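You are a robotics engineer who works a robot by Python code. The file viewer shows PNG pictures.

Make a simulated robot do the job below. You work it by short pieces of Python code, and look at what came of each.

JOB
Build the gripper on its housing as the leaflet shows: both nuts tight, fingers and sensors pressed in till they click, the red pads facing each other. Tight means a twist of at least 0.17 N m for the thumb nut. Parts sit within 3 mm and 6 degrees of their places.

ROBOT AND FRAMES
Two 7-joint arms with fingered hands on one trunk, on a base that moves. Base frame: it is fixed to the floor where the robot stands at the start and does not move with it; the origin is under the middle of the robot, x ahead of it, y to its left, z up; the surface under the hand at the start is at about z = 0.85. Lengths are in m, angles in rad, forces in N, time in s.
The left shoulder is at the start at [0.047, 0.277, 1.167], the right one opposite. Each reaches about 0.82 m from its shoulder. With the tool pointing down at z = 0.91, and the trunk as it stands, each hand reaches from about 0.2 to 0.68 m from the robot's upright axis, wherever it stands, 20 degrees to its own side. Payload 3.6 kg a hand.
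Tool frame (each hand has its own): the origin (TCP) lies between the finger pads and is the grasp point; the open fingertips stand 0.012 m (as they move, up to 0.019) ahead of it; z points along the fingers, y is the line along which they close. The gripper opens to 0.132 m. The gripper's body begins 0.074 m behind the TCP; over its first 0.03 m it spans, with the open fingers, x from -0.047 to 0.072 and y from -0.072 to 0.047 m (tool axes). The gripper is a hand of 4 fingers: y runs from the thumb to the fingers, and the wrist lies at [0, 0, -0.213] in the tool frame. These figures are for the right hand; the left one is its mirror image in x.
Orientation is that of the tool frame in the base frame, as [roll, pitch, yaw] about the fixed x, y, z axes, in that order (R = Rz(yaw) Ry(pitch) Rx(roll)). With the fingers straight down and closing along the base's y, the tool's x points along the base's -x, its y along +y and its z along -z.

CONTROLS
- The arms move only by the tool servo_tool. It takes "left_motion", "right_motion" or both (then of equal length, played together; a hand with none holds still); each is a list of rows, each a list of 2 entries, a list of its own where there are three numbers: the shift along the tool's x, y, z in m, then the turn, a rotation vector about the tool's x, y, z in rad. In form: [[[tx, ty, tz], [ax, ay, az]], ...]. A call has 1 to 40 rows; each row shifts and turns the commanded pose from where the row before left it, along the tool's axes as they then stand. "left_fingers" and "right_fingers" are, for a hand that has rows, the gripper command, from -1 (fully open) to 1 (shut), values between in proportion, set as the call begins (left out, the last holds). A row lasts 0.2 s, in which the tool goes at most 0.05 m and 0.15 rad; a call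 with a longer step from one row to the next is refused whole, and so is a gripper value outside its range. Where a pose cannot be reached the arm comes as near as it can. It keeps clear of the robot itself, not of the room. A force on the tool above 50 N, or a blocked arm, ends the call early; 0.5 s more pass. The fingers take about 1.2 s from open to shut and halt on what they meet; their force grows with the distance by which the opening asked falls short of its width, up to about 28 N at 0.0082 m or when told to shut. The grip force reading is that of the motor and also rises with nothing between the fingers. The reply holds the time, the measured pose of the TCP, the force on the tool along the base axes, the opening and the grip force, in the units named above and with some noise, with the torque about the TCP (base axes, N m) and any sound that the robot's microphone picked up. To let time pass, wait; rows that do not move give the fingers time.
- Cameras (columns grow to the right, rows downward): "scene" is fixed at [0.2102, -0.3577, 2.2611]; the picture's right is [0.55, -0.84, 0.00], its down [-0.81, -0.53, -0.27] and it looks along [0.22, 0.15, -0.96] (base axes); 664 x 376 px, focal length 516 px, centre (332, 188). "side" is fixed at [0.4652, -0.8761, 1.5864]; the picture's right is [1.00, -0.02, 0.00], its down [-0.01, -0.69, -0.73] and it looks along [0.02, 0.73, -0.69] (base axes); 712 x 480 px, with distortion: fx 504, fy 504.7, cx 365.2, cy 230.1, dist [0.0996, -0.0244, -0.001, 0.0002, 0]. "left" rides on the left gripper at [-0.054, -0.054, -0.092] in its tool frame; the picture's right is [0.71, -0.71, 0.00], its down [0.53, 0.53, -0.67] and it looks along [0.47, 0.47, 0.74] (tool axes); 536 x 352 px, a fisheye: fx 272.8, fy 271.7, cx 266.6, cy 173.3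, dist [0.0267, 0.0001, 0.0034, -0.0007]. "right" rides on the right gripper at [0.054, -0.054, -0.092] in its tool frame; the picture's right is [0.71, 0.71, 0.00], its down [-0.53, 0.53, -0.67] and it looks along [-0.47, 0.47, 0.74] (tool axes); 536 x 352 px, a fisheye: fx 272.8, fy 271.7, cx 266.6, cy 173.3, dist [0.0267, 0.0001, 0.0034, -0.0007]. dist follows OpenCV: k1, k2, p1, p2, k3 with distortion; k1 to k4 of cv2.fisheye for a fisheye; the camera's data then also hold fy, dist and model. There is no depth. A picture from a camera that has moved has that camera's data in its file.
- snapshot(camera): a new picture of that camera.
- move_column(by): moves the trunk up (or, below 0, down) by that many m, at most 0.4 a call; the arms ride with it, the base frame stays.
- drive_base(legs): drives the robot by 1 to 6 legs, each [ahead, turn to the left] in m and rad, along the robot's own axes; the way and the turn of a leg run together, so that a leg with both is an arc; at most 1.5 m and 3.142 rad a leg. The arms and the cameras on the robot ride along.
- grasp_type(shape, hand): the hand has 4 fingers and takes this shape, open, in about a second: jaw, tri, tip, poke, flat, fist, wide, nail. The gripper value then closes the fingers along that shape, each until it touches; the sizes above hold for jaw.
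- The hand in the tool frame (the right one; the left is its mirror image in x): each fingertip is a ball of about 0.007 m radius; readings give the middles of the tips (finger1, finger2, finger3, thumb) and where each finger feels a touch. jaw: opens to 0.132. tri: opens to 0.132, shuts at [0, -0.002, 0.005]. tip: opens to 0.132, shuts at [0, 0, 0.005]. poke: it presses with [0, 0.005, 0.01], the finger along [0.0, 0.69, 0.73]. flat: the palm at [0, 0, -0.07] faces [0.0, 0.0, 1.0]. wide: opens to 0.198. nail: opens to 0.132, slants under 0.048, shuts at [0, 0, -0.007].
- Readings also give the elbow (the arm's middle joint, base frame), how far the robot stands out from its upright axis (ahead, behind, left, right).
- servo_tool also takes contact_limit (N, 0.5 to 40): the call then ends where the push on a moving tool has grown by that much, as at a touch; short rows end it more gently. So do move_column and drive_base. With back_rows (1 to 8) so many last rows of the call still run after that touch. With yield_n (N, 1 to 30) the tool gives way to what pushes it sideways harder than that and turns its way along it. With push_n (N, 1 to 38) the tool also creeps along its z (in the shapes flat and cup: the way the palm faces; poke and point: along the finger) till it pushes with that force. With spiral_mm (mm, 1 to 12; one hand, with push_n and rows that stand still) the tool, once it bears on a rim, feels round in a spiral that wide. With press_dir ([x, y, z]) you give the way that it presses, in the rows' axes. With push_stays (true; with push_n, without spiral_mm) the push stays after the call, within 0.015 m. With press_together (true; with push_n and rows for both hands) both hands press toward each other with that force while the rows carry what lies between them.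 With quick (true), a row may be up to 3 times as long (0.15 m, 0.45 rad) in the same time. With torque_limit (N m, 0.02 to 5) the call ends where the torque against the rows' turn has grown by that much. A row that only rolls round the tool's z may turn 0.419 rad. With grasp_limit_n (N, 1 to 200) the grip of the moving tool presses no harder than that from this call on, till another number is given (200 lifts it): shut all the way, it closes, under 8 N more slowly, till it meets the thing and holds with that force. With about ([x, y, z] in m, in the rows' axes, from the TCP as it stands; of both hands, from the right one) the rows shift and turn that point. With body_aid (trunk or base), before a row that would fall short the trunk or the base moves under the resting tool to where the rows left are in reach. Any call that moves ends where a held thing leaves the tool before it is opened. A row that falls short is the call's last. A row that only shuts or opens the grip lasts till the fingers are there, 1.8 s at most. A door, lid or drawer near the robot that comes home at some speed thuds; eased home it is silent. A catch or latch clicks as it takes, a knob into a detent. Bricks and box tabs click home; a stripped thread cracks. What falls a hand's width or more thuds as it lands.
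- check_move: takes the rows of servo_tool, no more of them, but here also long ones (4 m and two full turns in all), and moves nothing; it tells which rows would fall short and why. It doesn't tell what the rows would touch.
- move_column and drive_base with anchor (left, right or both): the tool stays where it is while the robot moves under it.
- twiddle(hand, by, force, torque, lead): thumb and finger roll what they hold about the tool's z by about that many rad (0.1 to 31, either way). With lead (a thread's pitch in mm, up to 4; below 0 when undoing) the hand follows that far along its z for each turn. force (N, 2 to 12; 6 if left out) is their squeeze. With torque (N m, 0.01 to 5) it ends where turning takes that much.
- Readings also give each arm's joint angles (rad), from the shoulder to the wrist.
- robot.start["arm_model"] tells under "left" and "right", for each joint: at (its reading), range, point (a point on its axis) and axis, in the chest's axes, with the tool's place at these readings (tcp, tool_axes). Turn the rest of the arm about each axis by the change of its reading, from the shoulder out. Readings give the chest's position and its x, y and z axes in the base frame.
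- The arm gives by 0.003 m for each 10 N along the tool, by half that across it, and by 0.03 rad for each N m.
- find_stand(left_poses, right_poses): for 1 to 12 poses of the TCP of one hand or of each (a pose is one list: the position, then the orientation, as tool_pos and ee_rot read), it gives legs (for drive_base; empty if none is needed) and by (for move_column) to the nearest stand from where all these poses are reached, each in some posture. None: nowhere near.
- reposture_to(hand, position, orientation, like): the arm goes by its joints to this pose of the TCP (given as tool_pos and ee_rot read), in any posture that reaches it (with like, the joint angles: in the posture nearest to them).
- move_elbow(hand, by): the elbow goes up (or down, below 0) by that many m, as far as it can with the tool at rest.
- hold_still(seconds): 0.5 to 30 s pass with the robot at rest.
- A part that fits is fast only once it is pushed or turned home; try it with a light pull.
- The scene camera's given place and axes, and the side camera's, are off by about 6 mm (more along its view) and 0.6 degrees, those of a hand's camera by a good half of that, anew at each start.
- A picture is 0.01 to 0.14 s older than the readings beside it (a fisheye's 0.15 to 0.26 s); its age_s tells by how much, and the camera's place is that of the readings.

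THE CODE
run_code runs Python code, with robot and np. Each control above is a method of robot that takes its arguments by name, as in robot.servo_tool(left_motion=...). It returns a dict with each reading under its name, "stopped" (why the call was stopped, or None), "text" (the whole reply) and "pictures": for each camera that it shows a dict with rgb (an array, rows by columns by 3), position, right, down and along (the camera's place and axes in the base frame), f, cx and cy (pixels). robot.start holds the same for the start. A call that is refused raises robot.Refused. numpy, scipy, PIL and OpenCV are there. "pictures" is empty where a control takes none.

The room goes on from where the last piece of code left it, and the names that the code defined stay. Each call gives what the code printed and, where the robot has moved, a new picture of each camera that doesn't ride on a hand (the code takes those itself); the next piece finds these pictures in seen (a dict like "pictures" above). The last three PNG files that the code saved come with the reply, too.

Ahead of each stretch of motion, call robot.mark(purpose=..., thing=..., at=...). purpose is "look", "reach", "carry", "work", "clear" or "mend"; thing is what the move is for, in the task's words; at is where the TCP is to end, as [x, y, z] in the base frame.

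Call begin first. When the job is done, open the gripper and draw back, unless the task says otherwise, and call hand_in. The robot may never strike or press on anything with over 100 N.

Request:
begin()

```text
The code runs in /workdir/runs/start0.
clock: 0.0
left_tool_pos: [0.4208, 0.1902, 1.121]
left_ee_rot: [3.141, -0.001, -3.141]
left_wrist_force: [0.8, -0.4, 0.2]
left_moment: [0.0, 0.01, -0.05]
left_width: 0.1321
left_gripper_force: 0.1
left_shape: jaw
left_fingertips: [[-0.0738, -0.0003, 0.0052], [-0.001, 0.0736, 0.0056], [0.073, -0.0005, 0.0042], [-0.0001, -0.073, 0.0049]]
left_joint angles: [1.574, 0.955, -0.909, 1.801, -1.307, 1.922, -0.318]
left_elbow: [0.3087, 0.4346, 1.231]
right_tool_pos: [0.3858, -0.1663, 1.1664]
right_ee_rot: [3.141, -0.003, 3.141]
right_wrist_force: [0.4, 0.4, 0.2]
right_moment: [0.02, 0.02, 0.0]
right_width: 0.1319
right_gripper_force: 0.0
right_shape: jaw
right_fingertips: [[0.0719, -0.0005, 0.0044], [0.0001, 0.0726, 0.0055], [-0.0716, 0.0002, 0.0052], [-0.0003, -0.0728, 0.0049]]
right_joint angles: [1.66, 0.897, -0.82, 1.824, 1.943, -2.011, -0.161]
right_elbow: [0.3166, -0.4155, 1.2503]
trunk travel left (down, up): [-0.425, 0.251]
robot x, y, heading: [-0.0005, -0.0015, -0.001]
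stands out: [0.502, 0.25, 0.505, 0.484]
chest position: [0.0078, 0.0002, 1.1475]
chest axes: [[0.9996, 0.0, -0.0295], [0.0, 1.0, 0.0], [0.0295, 0.0, 0.9996]]
at 0 s; pictures: scene, side
```

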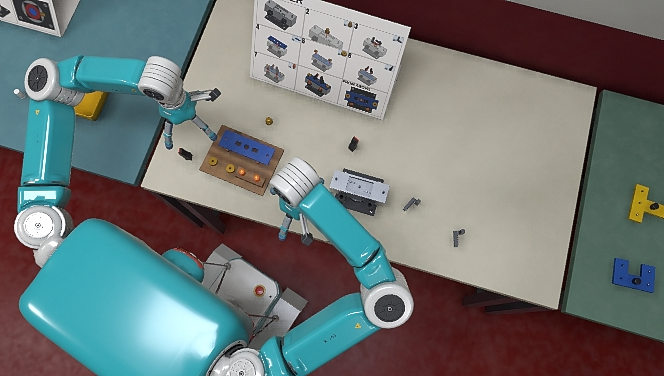

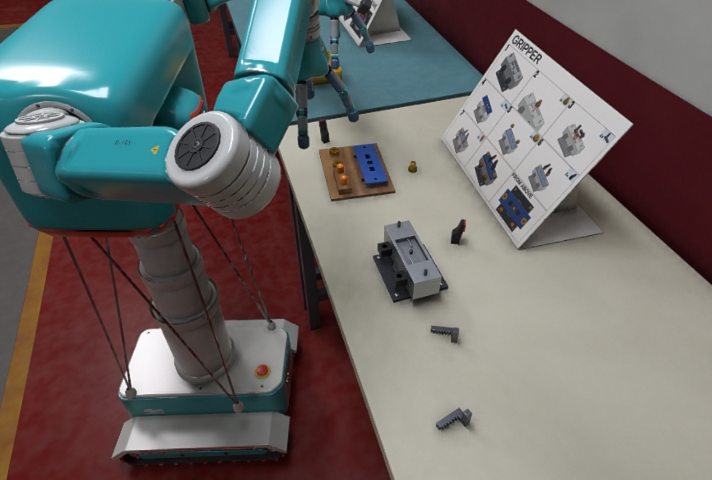

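```python
from PIL import Image
import cv2, os, json
print(robot.start.keys())
print({k:(v if k!='rgb' else v.shape) for k,v in robot.start['pictures']['side'].items()})
print(robot.start['arm_model'])
def save(rgb,name,crop=None,s=1):
    im=Image.fromarray(np.asarray(rgb).astype(np.uint8))
    if crop: im=im.crop(crop)
    if s!=1: im=im.resize((int(im.width*s),int(im.height*s)),Image.LANCZOS)
    im.save(name)
L=robot.snapshot(camera='left'); R=robot.snapshot(camera='right')
print(L.keys())
print({k:(v if k!='rgb' else v.shape) for k,v in L['pictures']['left'].items()})
save(L['pictures']['left']['rgb'],'l.png',s=2)
save(R['pictures']['right']['rgb'],'r.png',s=2)
save(robot.start['pictures']['scene']['rgb'],'s.png',(240,0,420,130),6)
```

```text
dict_keys(['stopped', 'text', 'clock', 'left_tool_pos', 'left_ee_rot', 'left_wrist_force', 'left_moment', 'left_width', 'left_gripper_force', 'left_shape', 'left_fingertips', 'left_joint angles', 'left_elbow', 'right_tool_pos', 'right_ee_rot', 'right_wrist_force', 'right_moment', 'right_width', 'right_gripper_force', 'right_shape', 'right_fingertips', 'right_joint angles', 'right_elbow', 'trunk travel left (down, up)', 'robot x, y, heading', 'stands out', 'chest position', 'chest axes', 'pictures', 'arm_model'])
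{'position': array([ 0.4652, -0.8761,  1.5864]), 'right': array([ 0.9998, -0.0208,  0.    ]), 'down': array([-0.0143, -0.6873, -0.7262]), 'along': array([ 0.0151,  0.7261, -0.6874]), 'f': 504.0, 'cx': 365.2, 'cy': 230.1, 'fy': 504.7, 'dist': array([ 0.0996, -0.0244, -0.001 ,  0.0002,  0.    ]), 'model': 'radial', 'age_s': 0.068, 'rgb': (480, 712, 3)}
{'left': {'at': [1.57481, 0.95452, -0.90932, 1.80101, -1.3069, 1.92091, -0.31835], 'range': [[-1.15192, 2.96706], [-0.40143, 2.56563], [-2.56563, 2.56563], [0.03491, 2.51327], [-2.86234, 2.86234], [-2.00713, 2.00713], [-3.00197, 3.00197]], 'point': [[0.0189, 0.2146, 0.0015], [0.0389, 0.2766, 0.0208], [0.1132, 0.331, 0.038], [0.3003, 0.4351, 0.0899], [0.3522, 0.3642, 0.1302], [0.4078, 0.1895, 0.1991], [0.4094, 0.1895, 0.1441]], 'axis': [[0.0003, -0.9553, -0.2955], [-0.005, -0.2955, 0.9553], [-0.7931, -0.5807, -0.1838], [0.3781, -0.2328, -0.896], [-0.284, 0.892, -0.3516], [0.9493, 0.3133, 0.028], [-0.0295, 0.0001, 0.9996]], 'slides': [False, False, False, False, False, False, False], 'tcp': [0.4141, 0.1894, -0.0137], 'tool_axes': [[-0.9996, -0.0003, -0.0295], [-0.0003, 1.0, -0.0001], [0.0295, -0.0001, -0.9996]]}, 'right': {'at': [1.65894, 0.89745, -0.82013, 1.82404, 1.94342, -2.01079, -0.1604], 'range': [[-1.15192, 2.96706], [-0.40143, 2.56563], [-2.56563, 2.56563], [0.03491, 2.51327], [-2.86234, 2.86234], [-2.00713, 2.00713], [-3.00197, 3.00197]], 'point': [[0.0189, -0.2146, 0.0015], [0.0389, -0.2762, 0.0224], [0.1159, -0.3244, 0.0445], [0.3059, -0.4141, 0.111], [0.3439, -0.3406, 0.161], [0.3697, -0.1657, 0.2452], [0.3713, -0.1657, 0.1902]], 'axis': [[-0.0003, -0.9553, 0.2955], [0.089, -0.2944, -0.9515], [0.8233, -0.5159, 0.2366], [-0.4475, -0.3335, 0.8298], [0.1318, 0.8931, 0.4301], [0.9867, -0.1597, 0.0292], [0.0296, 0.0, -0.9996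]], 'slides': [False, False, False, False, False, False, False], 'tcp': [0.376, -0.1657, 0.0324], 'tool_axes': [[-0.9996, 0.0, -0.0296], [0.0, 1.0, 0.0], [0.0296, 0.0, -0.9996]]}}
dict_keys(['stopped', 'text', 'taken', 'pictures'])
{'position': array([0.476 , 0.1361, 1.2114]), 'right': array([-0.7079, -0.7063,  0.0024]), 'down': array([-0.5246,  0.5281,  0.6679]), 'along': array([-0.4729,  0.4716, -0.7443]), 'f': 272.8, 'cx': 266.6, 'cy': 173.3, 'fy': 271.7, 'dist': array([ 0.0267,  0.0001,  0.0034, -0.0007]), 'model': 'fisheye', 'age_s': 0.22, 'rgb': (352, 536, 3)}
at 0 s; pictures: l.png, r.png, s.png
```

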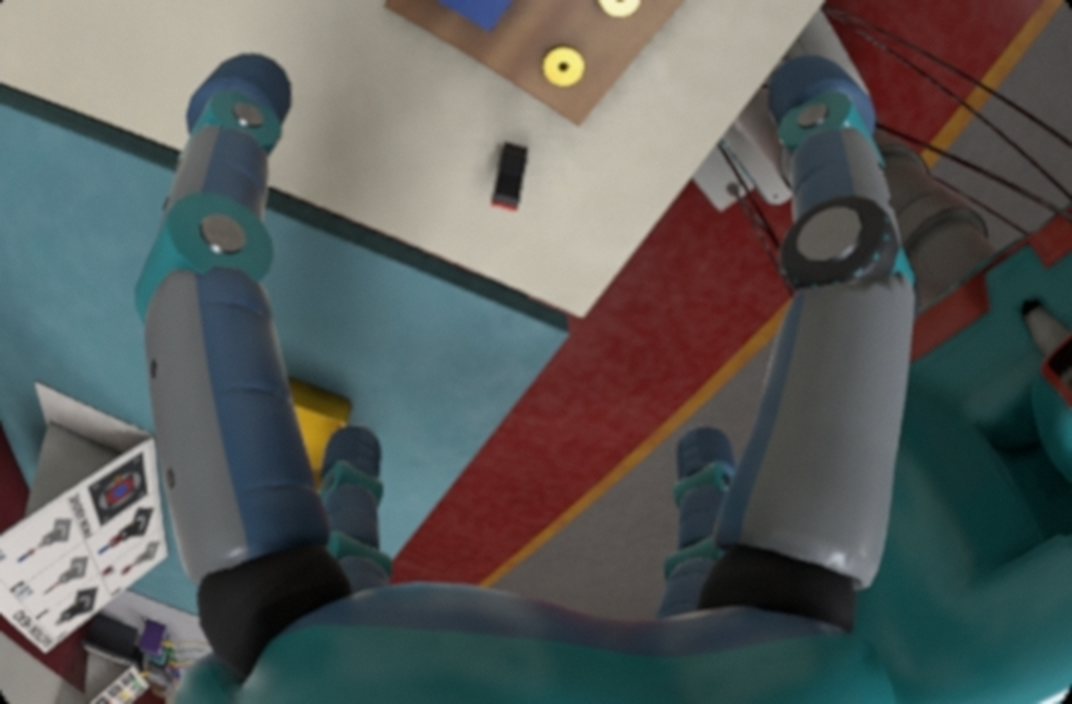

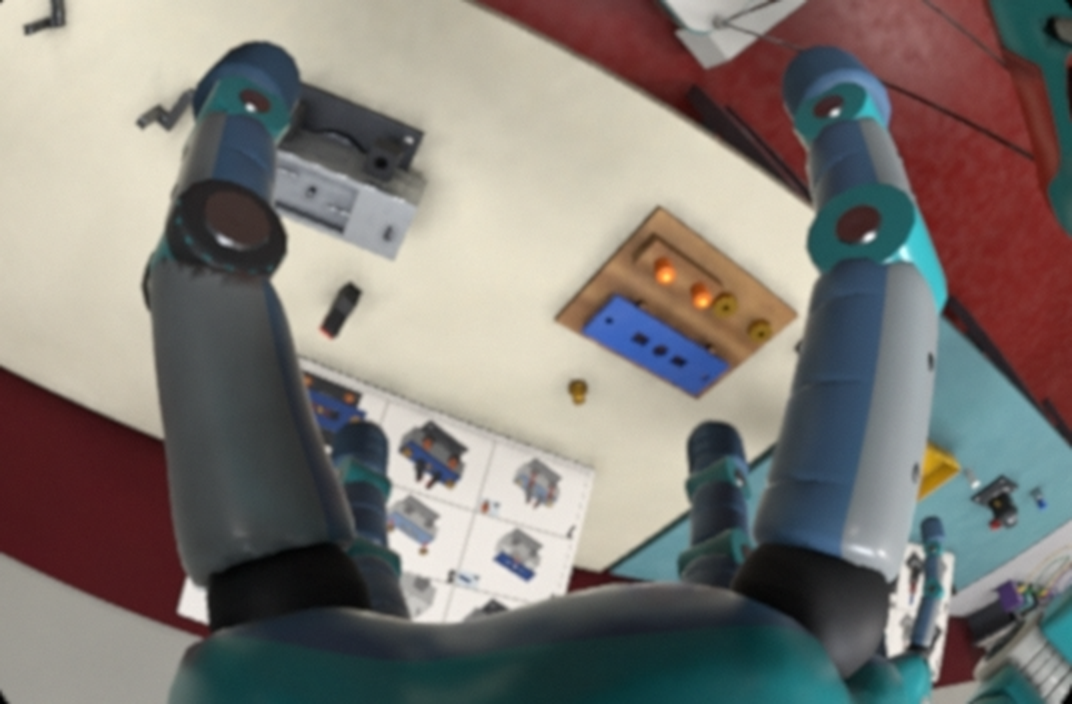

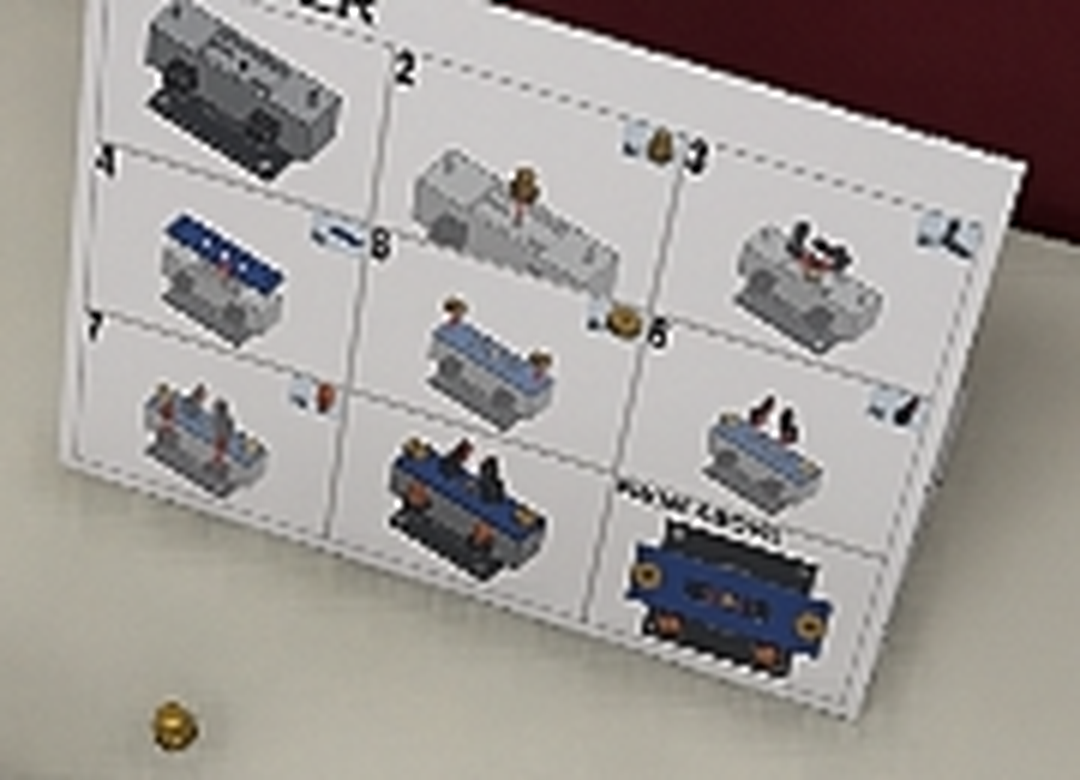

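```python
def snap(cam,n=1):
    ps=[robot.snapshot(camera=cam)['pictures'][cam] for _ in range(n)]
    p=dict(ps[-1]); p['rgb']=np.mean([q['rgb'].astype(float) for q in ps],0)
    return p
def proj(p,X):
    X=np.atleast_2d(np.asarray(X,float))-p['position']
    Rm=np.array([p['right'],p['down'],p['along']])
    c=X@Rm.T
    x=c[:,0]/c[:,2]; y=c[:,1]/c[:,2]
    m=p.get('model'); fy=p.get('fy',p['f'])
    if m=='fisheye':
        r=np.hypot(c[:,0],c[:,1])+1e-12; th=np.arctan2(r,c[:,2]); k=p['dist']
        td=th*(1+k[0]*th**2+k[1]*th**4+k[2]*th**6+k[3]*th**8)
        x=c[:,0]/r*td; y=c[:,1]/r*td
    elif m=='radial':
        k1,k2,p1,p2,k3=p['dist']; r2=x*x+y*y; s=1+k1*r2+k2*r2**2+k3*r2**3
        x,y=x*s+2*p1*x*y+p2*(r2+2*x*x), y*s+p1*(r2+2*y*y)+2*p2*x*y
    return np.stack([p['f']*x+p['cx'],fy*y+p['cy']],1)
def ray(p,uv):
    u,v=uv; fy=p.get('fy',p['f']); x=(u-p['cx'])/p['f']; y=(v-p['cy'])/fy
    m=p.get('model')
    if m=='fisheye':
        td=np.hypot(x,y)+1e-12; th=td; k=p['dist']
        for _ in range(20): th=td/(1+k[0]*th**2+k[1]*th**4+k[2]*th**6+k[3]*th**8)
        c=np.array([x/td*np.sin(th),y/td*np.sin(th),np.cos(th)])
    elif m=='radial':
        q=cv2.undistortPoints(np.array([[[x,y]]]),np.eye(3),np.array(p['dist']))[0,0]; c=np.array([q[0],q[1],1])
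    else: c=np.array([x,y,1])
    d=np.array([p['right'],p['down'],p['along']]).T@c
    return d/np.linalg.norm(d)
def onz(p,uv,z):
    d=ray(p,uv); return p['position']+d*(z-p['position'][2])/d[2]
def tri(obs):
    A=np.zeros((3,3)); b=np.zeros(3)
    for p,uv in obs:
        d=ray(p,uv); M=np.eye(3)-np.outer(d,d); A+=M; b+=M@p['position']
    X=np.linalg.solve(A,b)
    return X,[np.round(proj(p,X)[0]-uv,1) for p,uv in obs]
np.set_printoptions(precision=4,suppress=True,linewidth=150)
S0=snap('scene',12); D0=snap('side',12); L0=snap('left',8); R0=snap('right',8)
print({k:(v if k!='rgb' else v.shape) for k,v in S0.items()})
save(D0['rgb'],'a.png',(430,20,640,260),5)
save(D0['rgb'],'b.png',(300,110,490,310),6)
save(S0['rgb'],'c.png',(165,100,425,230),5)
```

```text
{'position': array([ 0.2102, -0.3577,  2.2611]), 'right': array([ 0.5461, -0.8377,  0.    ]), 'down': array([-0.807 , -0.5261, -0.2685]), 'along': array([ 0.2249,  0.1466, -0.9633]), 'f': 516.5, 'cx': 332.0, 'cy': 188.0, 'age_s': 0.087, 'rgb': (376, 664, 3)}
at 0 s; pictures: a.png, b.png, c.png
```

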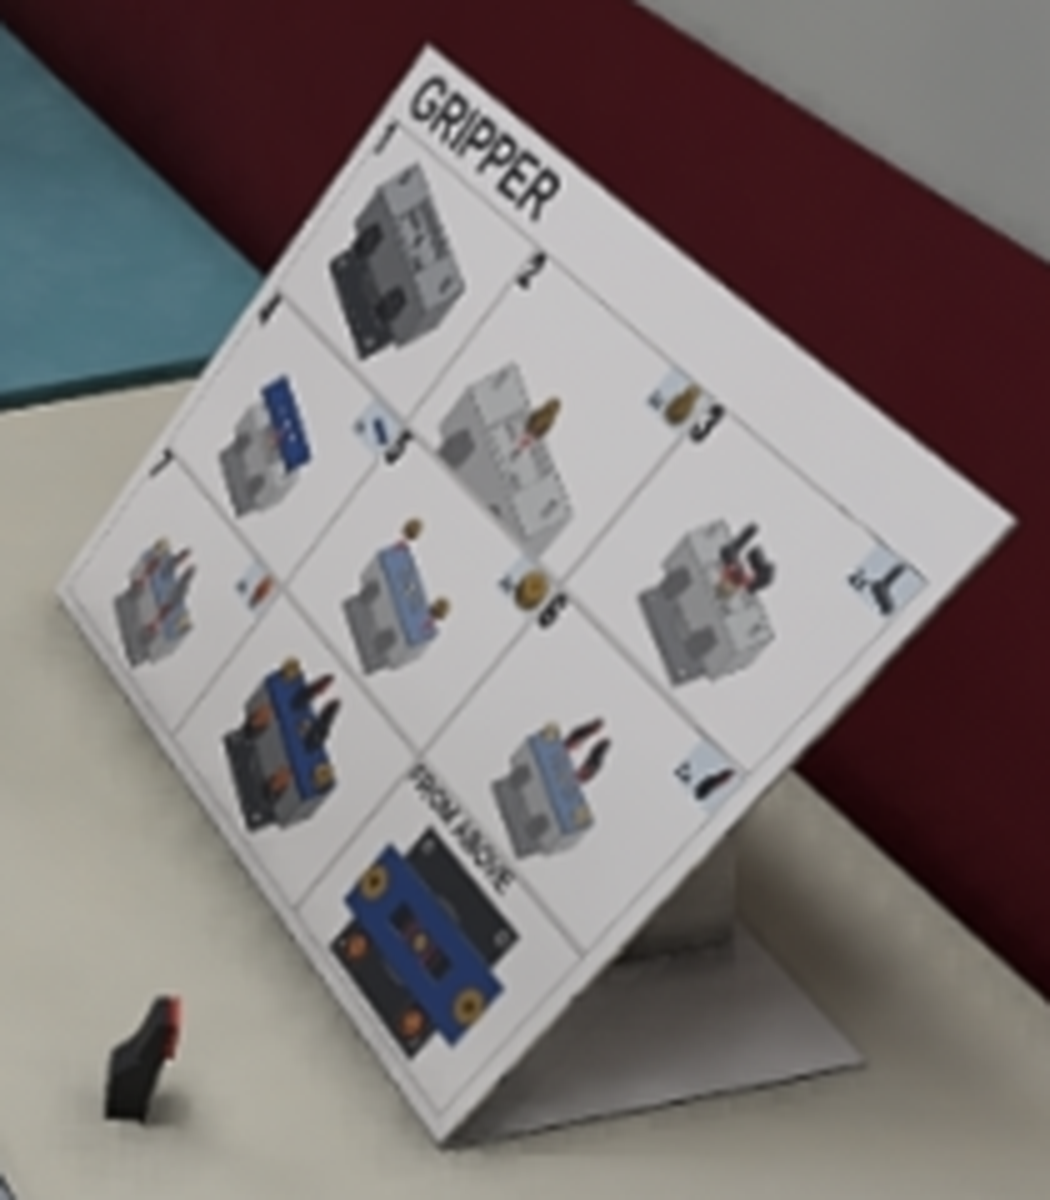

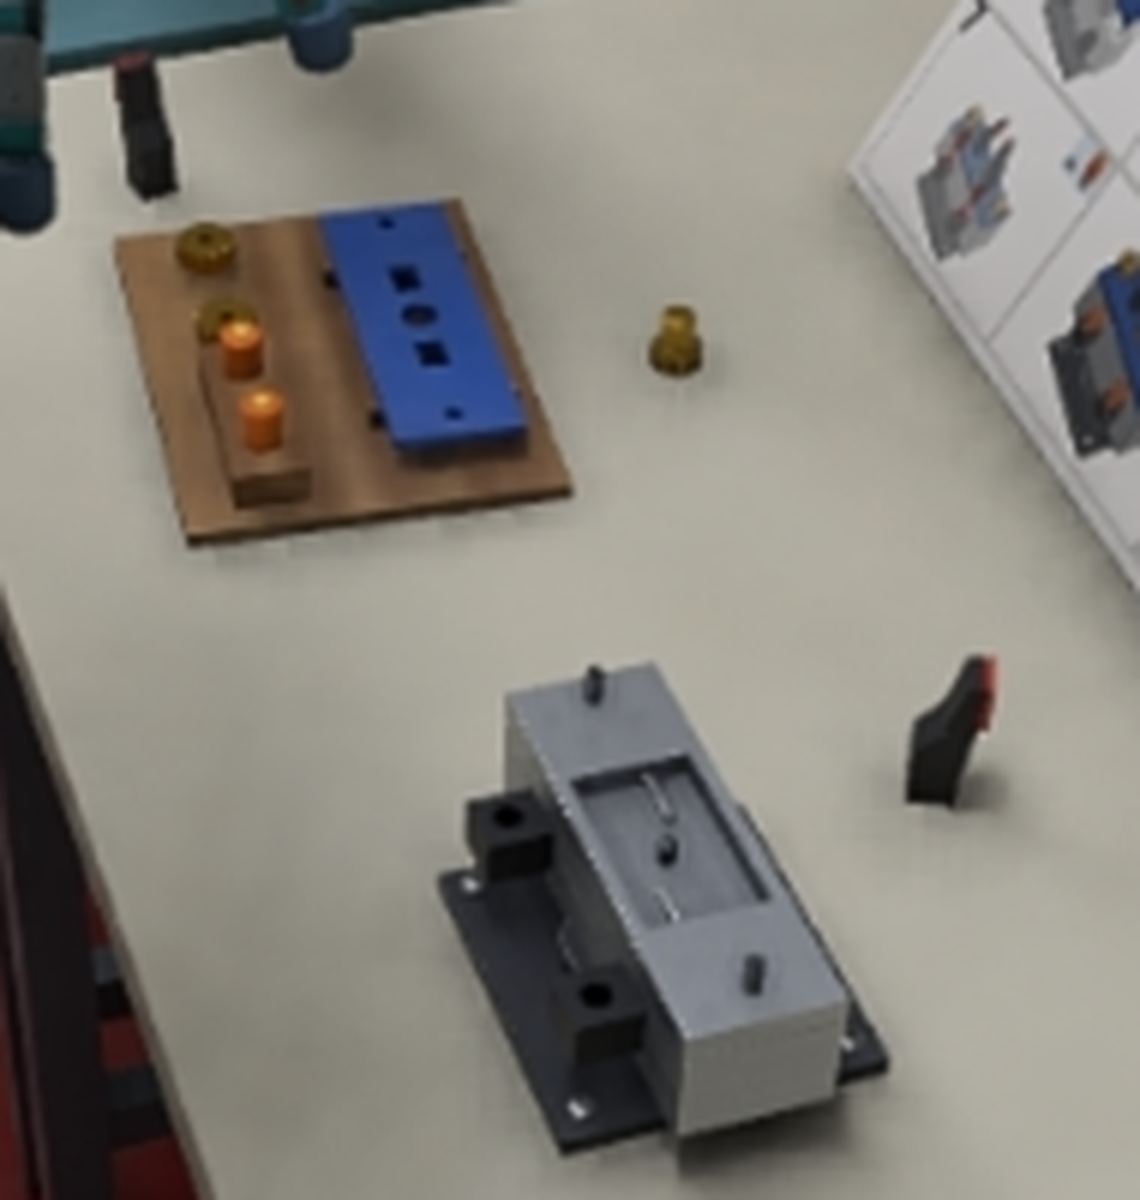

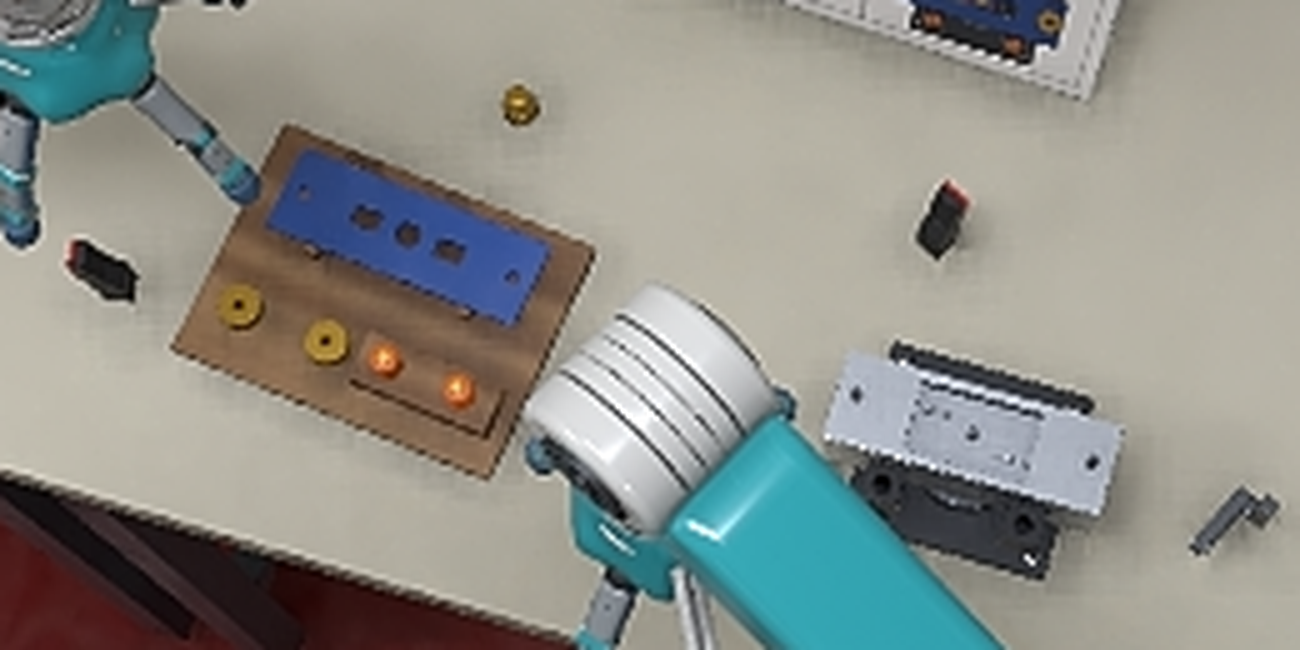

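```python
def c2(u,v,crop,s): return (crop[0]+(u+0.5)/s-0.5, crop[1]+(v+0.5)/s-0.5)
b=lambda u,v:c2(u,v,(300,110),6); c=lambda u,v:c2(u,v,(165,100),5)
pts={'studL_top':(b(595,672),c(855,393)),'studR_top':(b(757,960),c(1092,461)),'pin_top':(b(668,842),c(972,432)),
'sockL':(b(508,817),c(881,483)),'sockR':(b(596,993),c(1024,523)),
'cov1':(b(387,222),c(303,193)),'cov2':(b(454,413),c(513,276)),'covc':(b(419,315),c(407,234)),
'nut1':(b(206,240),c(238,305)),'nut2':(b(225,314),c(325,341)),'sens1':(b(241,332),c(384,357)),'sens2':(b(261,402),c(457,388)),
'pinion':(b(679,315),c(519,99)),'trayc':(b(188,538),c(489,477)),'trayc2':(b(571,487),c(595,252)),'trayc3':(b(116,240),c(172,347)),'trayc4':(b(458,200),c(288,125)),
'h1':(b(508,695),c(824,438)),'h2':(b(653,662),c(851,352)),'h3':(b(843,1001),c(1125,428)),'h4':(b(685,1040),c(1101,514)),
'fingR_tip':(b(985,658),c(955,188)),'fingL_tip':(b(133,62),c(75,252))}
P={}
for k,(u,v) in pts.items():
    X,e=tri([(D0,u),(S0,v)]); P[k]=X; print(k,X,e)
save(D0['rgb'],'a.png',(410,310,500,440),9)
save(S0['rgb'],'b.png',(390,185,480,260),12)
# leaflet rectification
a=lambda u,v:c2(u,v,(430,20),5); s_=lambda u,v:c2(u,v,(240,0),6)
BLc,e=tri([(D0,a(57,596)),(S0,s_(62,460))]);print(BLc,e)
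BRc,e=tri([(D0,a(442,1146)),(S0,s_(853,720))]);print(BRc,e)
TRc,e=tri([(D0,a(1017,521)),(S0,s_(1027,163))]);print(TRc,e)
def rect(p,O,U,V,W,H):
    uu,vv=np.meshgrid((np.arange(W)+.5)/W,(np.arange(H)+.5)/H)
    X=O+uu.reshape(-1,1)*U+vv.reshape(-1,1)*V
    m=proj(p,X).reshape(H,W,2).astype(np.float32)
    return np.clip(cv2.remap(p['rgb'].astype(np.float32),m[...,0],m[...,1],cv2.INTER_CUBIC),0,255)
TLc=TRc+BLc-BRc
save(np.hstack([rect(p,TLc,TRc-TLc,BLc-TLc,900,750) for p in (D0,S0)]),'c.png')
```

```text
studL_top [ 0.549  -0.1471  0.9191] [array([ 1.4, -0.5]), array([-0.4,  1. ])]
studR_top [ 0.5874 -0.2746  0.9191] [array([ 1.2, -0.4]), array([-0.3,  0.7])]
pin_top [ 0.5686 -0.2104  0.9042] [array([ 1.7, -0.6]), array([-0.5,  1.1])]
sockL [ 0.5204 -0.1826  0.8886] [array([ 1.8, -0.6]), array([-0.5,  1.3])]
sockR [ 0.5436 -0.2604  0.8902] [array([ 2. , -0.7]), array([-0.5,  1.3])]
cov1 [0.4886 0.1931 0.865 ] [array([ 1.6, -0.6]), array([-0.6,  1.4])]
cov2 [0.5127 0.0625 0.8652] [array([ 1.9, -0.7]), array([-0.6,  1.5])]
covc [0.5007 0.1284 0.8642] [array([ 1.8, -0.6]), array([-0.6,  1.5])]
nut1 [0.4133 0.1842 0.8633] [array([ 1.8, -0.6]), array([-0.6,  1.5])]
nut2 [0.4225 0.1291 0.8653] [array([ 1.9, -0.7]), array([-0.6,  1.6])]
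sens1 [0.43   0.0891 0.8854] [array([ 1.9, -0.6]), array([-0.6,  1.5])]
sens2 [0.4379 0.0447 0.885 ] [array([ 1.8, -0.6]), array([-0.5,  1.4])]
pinion [0.6045 0.122  0.8667] [array([ 1.5, -0.5]), array([-0.5,  1.2])]
trayc [0.4103 0.0096 0.8482] [array([ 2.1, -0.7]), array([-0.6,  1.7])]
trayc2 [0.556  0.0368 0.8478] [array([ 1.4, -0.5]), array([-0.5,  1. ])]
trayc3 [0.3742 0.2062 0.8488] [array([ 1.8, -0.6]), array([-0.6,  1.6])]
trayc4 [0.5206 0.2315 0.8501] [array([ 1.8, -0.6]), array([-0.6,  1.5])]
h1 [ 0.5211 -0.1452  0.9077] [array([ 1.5, -0.5]), array([-0.4,  1.1])]
h2 [ 0.5701 -0.1308  0.9083] [array([ 1.5, -0.5]), array([-0.5,  1. ])]
h3 [ 0.6151 -0.2792  0.9062] [array([ 2. , -0.6]), array([-0.6,  1.2])]
h4 [ 0.5667 -0.2937  0.9065] [array([ 2. , -0.7]), array([-0.6,  1.3])]
fingR_tip [ 0.6828 -0.1262  0.9041] [array([ 2. , -0.6]), array([-0.7,  1.3])]
fingL_tip [0.3826 0.265  0.8989] [array([ 2. , -0.7]), array([-0.7,  1.8])]
[0.6944 0.258  0.8425] [array([ 2.1, -0.7]), array([-0.8,  1.7])]
[ 0.7964 -0.1501  0.8407] [array([ 1.1, -0.3]), array([-0.4,  0.6])]
[ 0.9409 -0.1177  1.1096] [array([ 1.6, -0.5]), array([-0.6,  0.7])]
at 0 s; pictures: a.png, b.png, c.png
```

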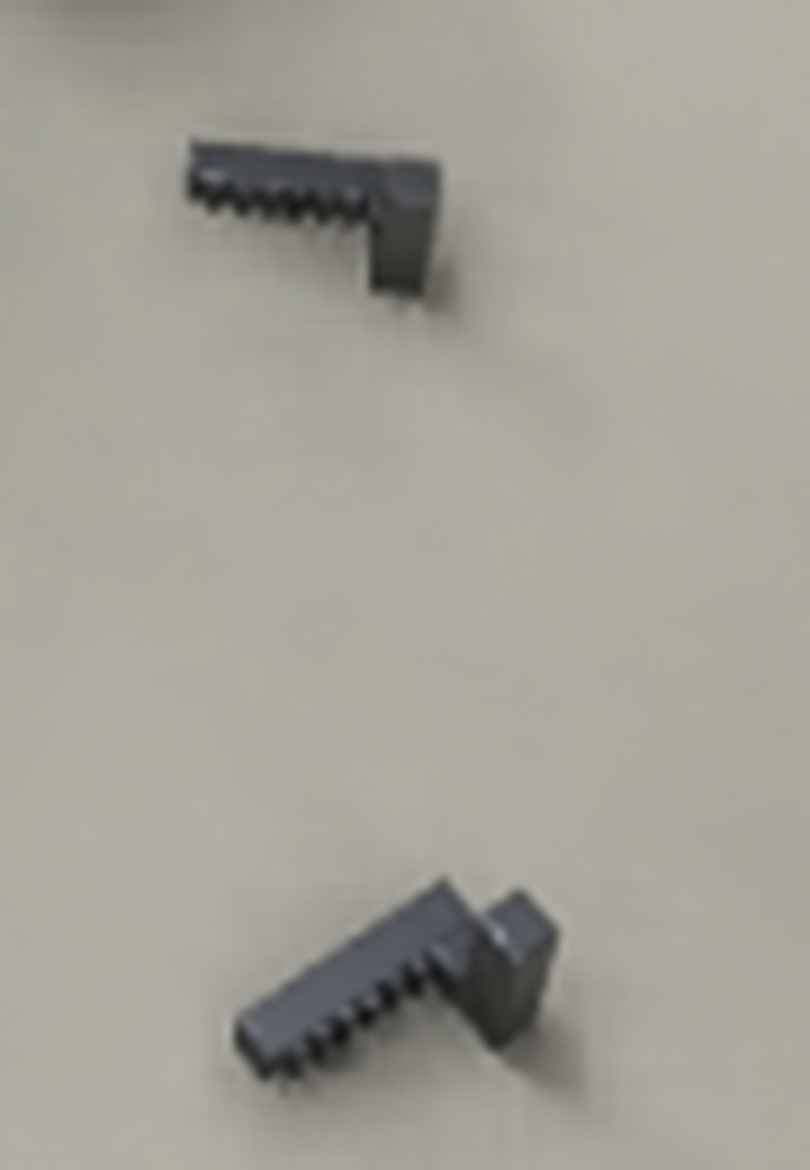

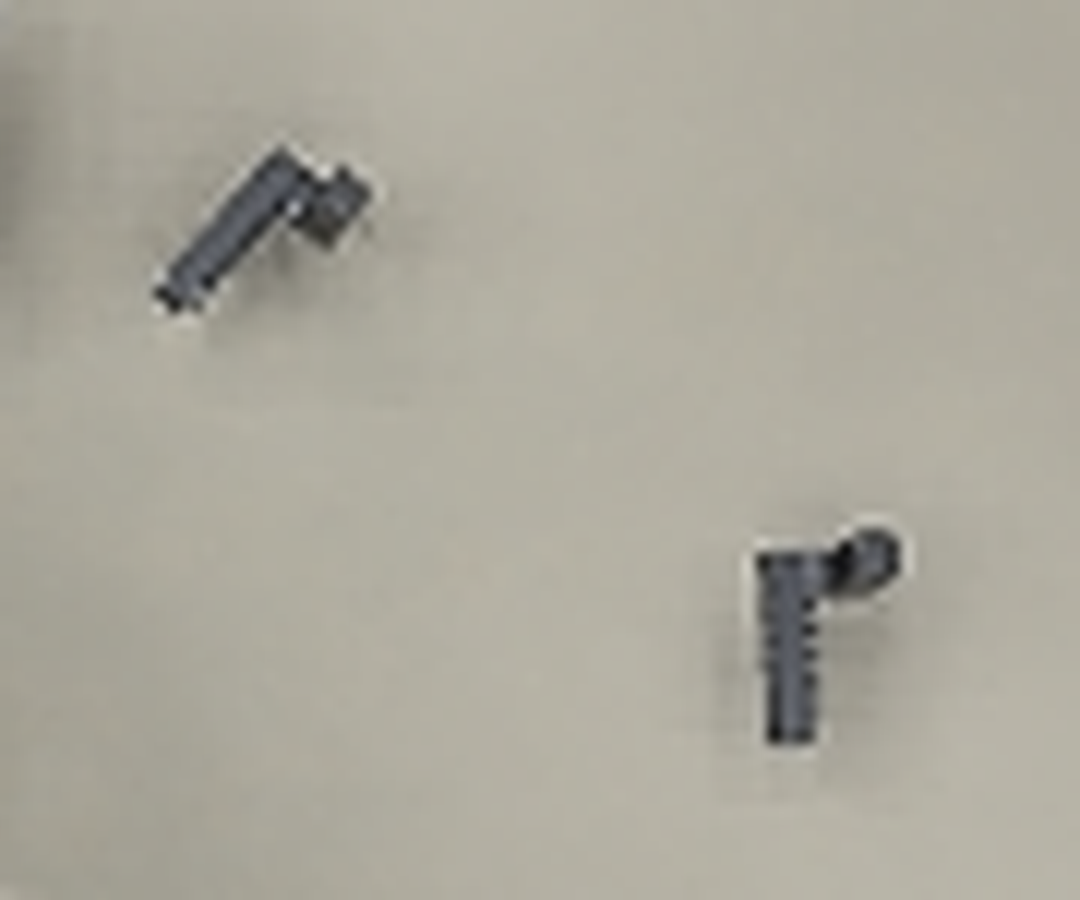

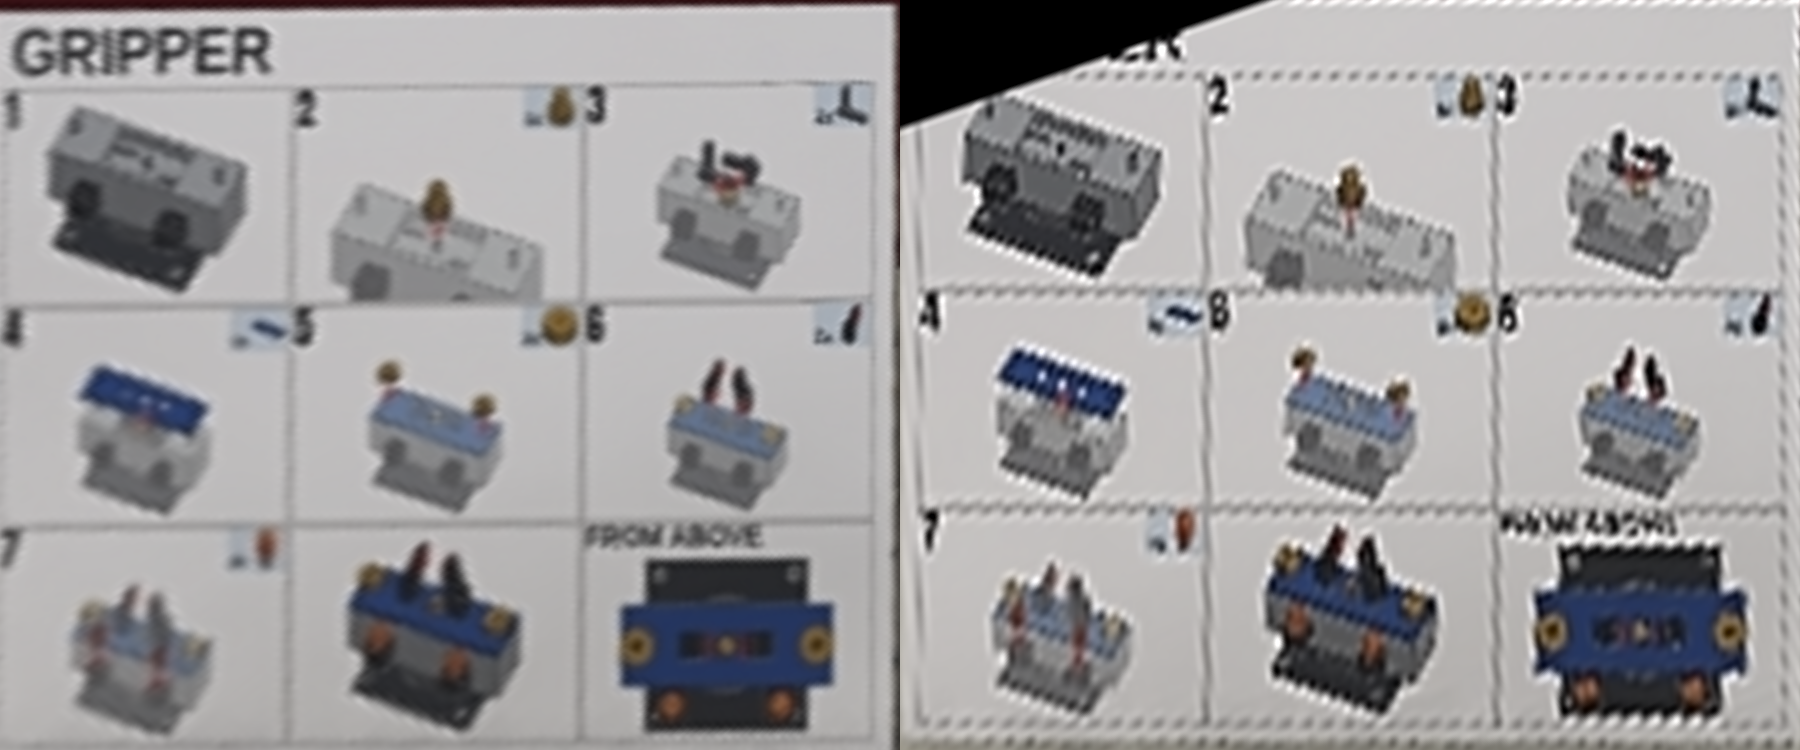

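```python
from scipy.spatial.transform import Rotation as Rot
a=lambda u,v:c2(u,v,(410,310),9); s_=lambda u,v:c2(u,v,(390,185),12)
for k,(u,v) in {'r1post':(a(412,182),s_(345,195)),'r1end':(a(192,158),s_(168,298)),'r2post':(a(520,922),s_(877,555)),'r2end':(a(252,1030),s_(790,742)),'r2corner':(a(445,880),s_(757,552))}.items():
    X,e=tri([(D0,u),(S0,v)]); P[k]=X; print(k,X,e)
for uv in [(142,187),(558,309),(597,88)]: print('table',onz(S0,uv,0.843))
for uv in [(310,328),(296,360),(289,455),(113,460),(297,322)]: print('floor',onz(D0,uv,0.0),onz(D0,uv,0.1))
def pose(x,y,z,yaw): return [x,y,z,np.pi,0,yaw]
hy=np.radians(16.8)
lp=[pose(.6045,.122,.86,np.pi+hy),pose(.569,-.21,.92,np.pi+hy),pose(.587,-.275,.92,np.pi+hy),pose(.569,-.21,1.02,np.pi+hy),pose(.413,.184,.86,np.pi+hy),pose(.38,.25,.88,np.pi+hy),pose(.544,-.26,.91,np.pi+hy)]
rp=[pose(.569,-.21,.92,np.pi+hy),pose(.6,-.37,.86,np.pi+hy),pose(.6,-.5,.86,np.pi+hy),pose(.67,-.13,.88,np.pi+hy),pose(.67,-.13,1.0,np.pi+hy)]
print(robot.find_stand(left_poses=lp,right_poses=rp))
save(D0['rgb'],'a.png',(80,150,420,480),3)
```

```text
r1post [ 0.6324 -0.3672  0.8687] [array([ 1.6, -0.5]), array([-0.5,  0.9])]
r1end [ 0.5951 -0.3453  0.8467] [array([ 1.5, -0.5]), array([-0.4,  0.9])]
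r2post [ 0.6269 -0.5119  0.867 ] [array([ 1.4, -0.4]), array([-0.3,  0.7])]
r2end [ 0.584  -0.519   0.8454] [array([ 1.6, -0.5]), array([-0.3,  0.9])]
r2corner [ 0.6207 -0.491   0.8405] [array([ 1.1, -0.3]), array([-0.3,  0.6])]
table [0.2479 0.3136 0.843 ]
table [ 0.5899 -0.832   0.843 ]
table [ 1.2393 -0.6399  0.843 ]
floor [0.2799 0.2655 0.    ] [0.2916 0.1935 0.1   ]
floor [0.2384 0.1294 0.    ] [0.2527 0.066  0.1   ]
floor [ 0.245  -0.1997  0.    ] [ 0.2589 -0.2423  0.1   ]
floor [-0.2813 -0.1923  0.    ] [-0.2343 -0.2354  0.1   ]
floor [0.2286 0.2943 0.    ] [0.2435 0.2205 0.1   ]
{'stopped': None, 'text': 'legs: [[0.0, -0.644], [0.375, 0.0], [0.0, 0.906]]\nby: 0.1', 'legs': [[0.0, -0.644], [0.375, 0.0], [0.0, 0.906]], 'by': 0.1, 'pictures': {}}
at 0 s; pictures: scene, side, a.png
```

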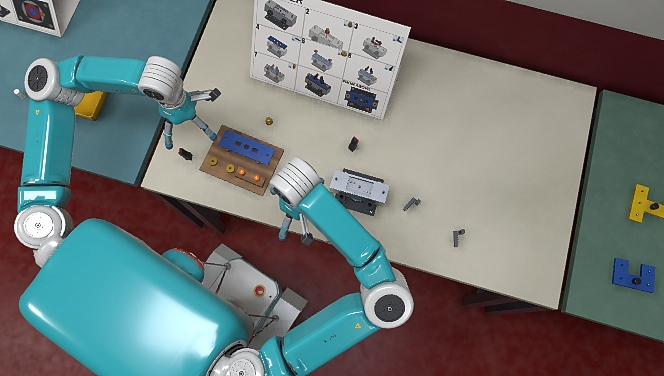

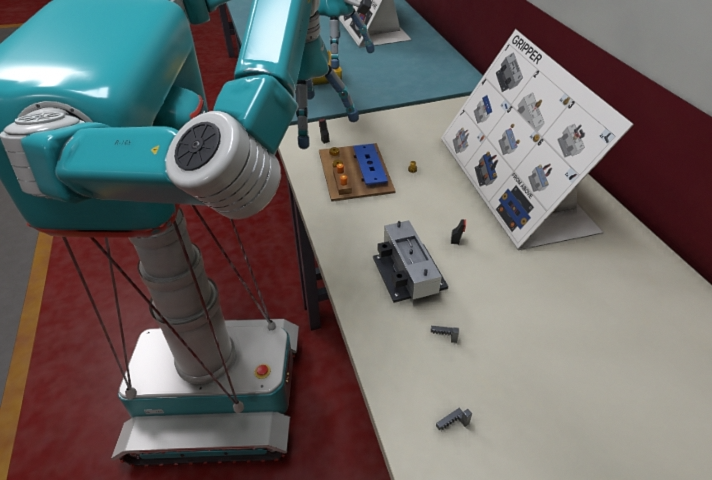

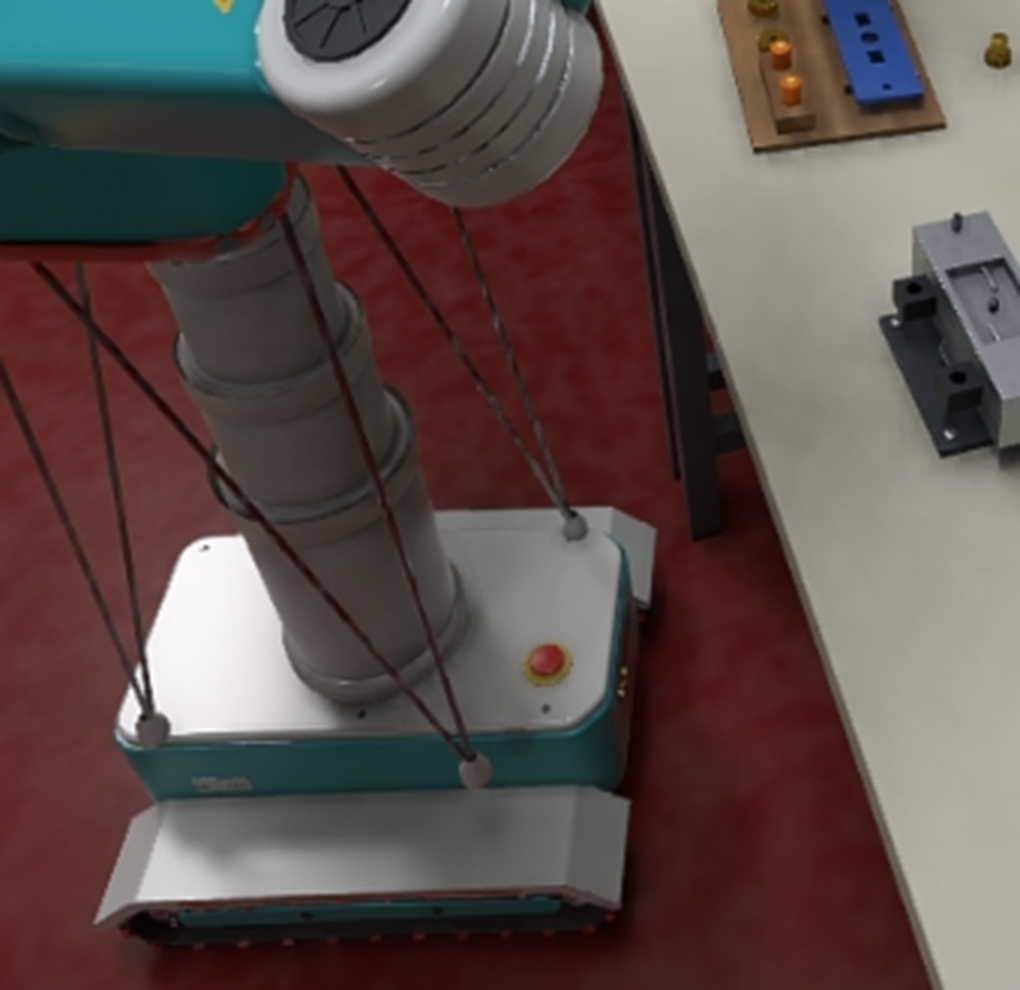

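```python
from scipy.optimize import least_squares
AM=robot.start['arm_model']
def fk(h,q):
    m=AM[h]; T=np.eye(4); pts=[]
    for i in range(7):
        ax=np.array(m['axis'][i]); ax/=np.linalg.norm(ax); p=np.array(m['point'][i])
        pts.append(T[:3,:3]@p+T[:3,3])
        Rr=cv2.Rodrigues(ax*(q[i]-m['at'][i]))[0]; A=np.eye(4); A[:3,:3]=Rr; A[:3,3]=p-Rr@p; T=T@A
    return T[:3,:3]@np.array(m['tcp'])+T[:3,3], T[:3,:3]@np.array(m['tool_axes']).T, pts
def Rdown(yaw): return Rot.from_euler('xyz',[np.pi,0,yaw]).as_matrix()
def chest(st):
    x,y,hd,dz=st; Rz=Rot.from_euler('z',hd).as_matrix()
    return np.array([x,y,0])+Rz@np.array([0.0083,0,1.1475+dz]), Rz@np.array(robot.start['chest axes']).T
def ik(h,st,pos,Rw,q0=None):
    cp,cR=chest(st); pt=cR.T@(np.array(pos)-cp); Rt=cR.T@Rw
    m=AM[h]; rg=np.array(m['range']); q0=np.clip(np.array(m['at'] if q0 is None else q0),rg[:,0]+.02,rg[:,1]-.02)
    def f(q):
        p,Rr,_=fk(h,q); return np.r_[(p-pt)*10,cv2.Rodrigues(Rt.T@Rr)[0].ravel(),0.003*(q-q0)]
    r=least_squares(f,q0,bounds=(rg[:,0],rg[:,1]),max_nfev=60)
    return r.x,np.linalg.norm(r.fun[:6])
print(fk('left',AM['left']['at'])[:2])
cp,cR=chest((0,0,0,0)); print(cp+cR@fk('left',AM['left']['at'])[0], cp+cR@fk('right',AM['right']['at'])[0])
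nrm=np.array([np.cos(hy),np.sin(hy)])
for st in [(0.12,-0.16,0.15,0),(0.15,-0.2,0.2,0),(0.17,-0.2,0.1,0),(0.17,-0.17,0.0,0),(0.14,-0.24,0.29,0),(0.15,-0.15,0,0)]:
    print(st,'to edge',0.327-nrm@np.array(st[:2]))
    for h,ps in (('left',lp),('right',rp)):
        out=[]
        for p in ps:
            q,e=ik(h,st,p[:3],Rdown(p[5])); out.append('%.3f(%.2f,%.2f)'%(e,q[3],q[5]))
        print('  ',h,out)
```

```text
(array([ 0.4141,  0.1894, -0.0137]), array([[-0.9996, -0.0003,  0.0295],
       [-0.0003,  1.    , -0.0001],
       [-0.0295, -0.0001, -0.9996]]))
[0.4218 0.1894 1.1216] [ 0.3851 -0.1657  1.1688]
(0.12, -0.16, 0.15, 0) to edge 0.2583667478072674
   left ['0.000(1.45,1.46)', '0.000(1.01,1.54)', '0.023(0.26,1.44)', '0.000(0.99,1.64)', '0.000(2.26,1.42)', '0.000(2.32,1.26)', '0.000(0.89,1.53)']
   right ['0.000(1.78,-1.56)', '0.000(1.85,-1.58)', '0.000(1.84,-1.33)', '0.000(1.01,-1.49)', '0.000(1.04,-1.68)']
(0.15, -0.2, 0.2, 0) to edge 0.24120843475908427
   left ['0.000(1.53,1.50)', '0.000(1.27,1.35)', '0.000(0.85,1.52)', '0.000(1.26,1.67)', '0.000(2.28,1.35)', '0.000(2.29,1.19)', '0.000(1.20,1.50)']
   right ['0.000(1.85,-1.61)', '0.000(2.00,-1.48)', '0.000(2.05,-1.30)', '0.000(1.12,-1.50)', '0.000(1.15,-1.69)']
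(0.17, -0.2, 0.1, 0) to edge 0.22206204480844288
   left ['0.000(1.76,1.47)', '0.000(1.51,1.28)', '0.000(1.16,1.52)', '0.000(1.49,1.64)', '0.000(2.44,1.21)', '0.000(2.43,1.03)', '0.000(1.42,1.51)']
   right ['0.000(1.81,-1.50)', '0.000(1.97,-1.51)', '0.000(2.02,-1.39)', '0.000(1.04,-1.49)', '0.000(1.07,-1.68)']
(0.17, -0.17, 0.0, 0) to edge 0.21339109090010877
   left ['0.000(1.89,1.44)', '0.000(1.53,1.52)', '0.000(1.18,1.40)', '0.000(1.51,1.64)', '0.009(2.51,2.01)', '0.001(2.51,0.50)', '0.000(1.42,1.53)']
   right ['0.000(1.77,-1.48)', '0.000(1.88,-1.54)', '0.000(1.90,-1.41)', '0.000(0.98,-1.49)', '0.000(1.01,-1.67)']
(0.14, -0.24, 0.29, 0) to edge 0.26234290161218377
   left ['0.000(1.30,1.47)', '0.000(1.22,1.53)', '0.000(0.81,1.51)', '0.000(1.20,1.68)', '0.000(2.09,1.38)', '0.000(2.08,1.28)', '0.000(1.18,1.52)']
   right ['0.000(1.81,-1.57)', '0.000(2.02,-1.51)', '0.000(2.11,-1.29)', '0.000(1.05,-1.50)', '0.000(1.08,-1.68)']
(0.15, -0.15, 0, 0) to edge 0.22675684491186066
   left ['0.000(1.80,1.48)', '0.000(1.37,1.51)', '0.000(0.95,1.52)', '0.000(1.36,1.52)', '0.000(2.51,1.30)', '0.000(2.51,1.07)', '0.000(1.25,1.34)']
   right ['0.000(1.74,-1.57)', '0.000(1.80,-1.61)', '0.000(1.80,-1.40)', '0.000(0.93,-1.46)', '0.000(0.96,-1.67)']
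at 0 s; pictures: none, as the robot has not moved
```

```python
ps=[robot.snapshot(camera='right') for _ in range(6)]
for q in ps: p=q['pictures']['right']; print(p['position'],p['along'],p['right'],p['age_s'])
print(ps[0]['text'],ps[0]['taken'])
def snap(cam,n=6):
    ps=[robot.snapshot(camera=cam)['pictures'][cam] for _ in range(n)]
    p=dict(ps[-1]); p['rgb']=np.mean([q['rgb'].astype(float) for q in ps],0); p['cam']=cam
    p['position']=np.mean([q['position'] for q in ps],0)
    M=np.mean([[q['right'],q['down'],q['along']] for q in ps],0); U,_,Vt=np.linalg.svd(M); M=U@Vt
    p['right'],p['down'],p['along']=M
    return p
V={}
for cam,k in (('scene','S0'),('side','D0'),('left','L0'),('right','R0')): V[k]=snap(cam,10)
for h,k in (('left','L0'),('right','R0')):
    Rt=Rot.from_euler('xyz',robot.start[h+'_ee_rot']).as_matrix(); p=V[k]
    print(h,Rt.T@(p['position']-np.array(robot.start[h+'_tool_pos'])),np.array([p['right'],p['down'],p['along']])@Rt)
save(V['R0']['rgb'],'a.png',(60,20,240,180),6)
save(V['R0']['rgb'],'b.png',(260,90,420,220),7)
```

```text
[ 0.33   -0.2198  1.2594] [ 0.4709  0.4728 -0.7447] [-0.7077  0.7065  0.0012] 0.191
[ 0.33   -0.2198  1.2594] [ 0.4709  0.4728 -0.7447] [-0.7077  0.7065  0.0012] 0.191
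[ 0.33   -0.2198  1.2594] [ 0.4709  0.4728 -0.7447] [-0.7077  0.7065  0.0012] 0.191
[ 0.33   -0.2198  1.2594] [ 0.4709  0.4728 -0.7447] [-0.7077  0.7065  0.0012] 0.191
[ 0.33   -0.2198  1.2594] [ 0.4709  0.4728 -0.7447] [-0.7077  0.7065  0.0012] 0.191
[ 0.33   -0.2198  1.2594] [ 0.4709  0.4728 -0.7447] [-0.7077  0.7065  0.0012] 0.191
taken 
left [-0.0551 -0.0541 -0.0905] [[ 0.7084 -0.7058 -0.0021]
 [ 0.5249  0.5287 -0.667 ]
 [ 0.4719  0.4714  0.745 ]]
right [ 0.056  -0.0535 -0.0929] [[ 0.7081  0.7061  0.0014]
 [-0.5244  0.5272 -0.6686]
 [-0.4728  0.4727  0.7436]]
at 0 s; pictures: a.png, b.png
```

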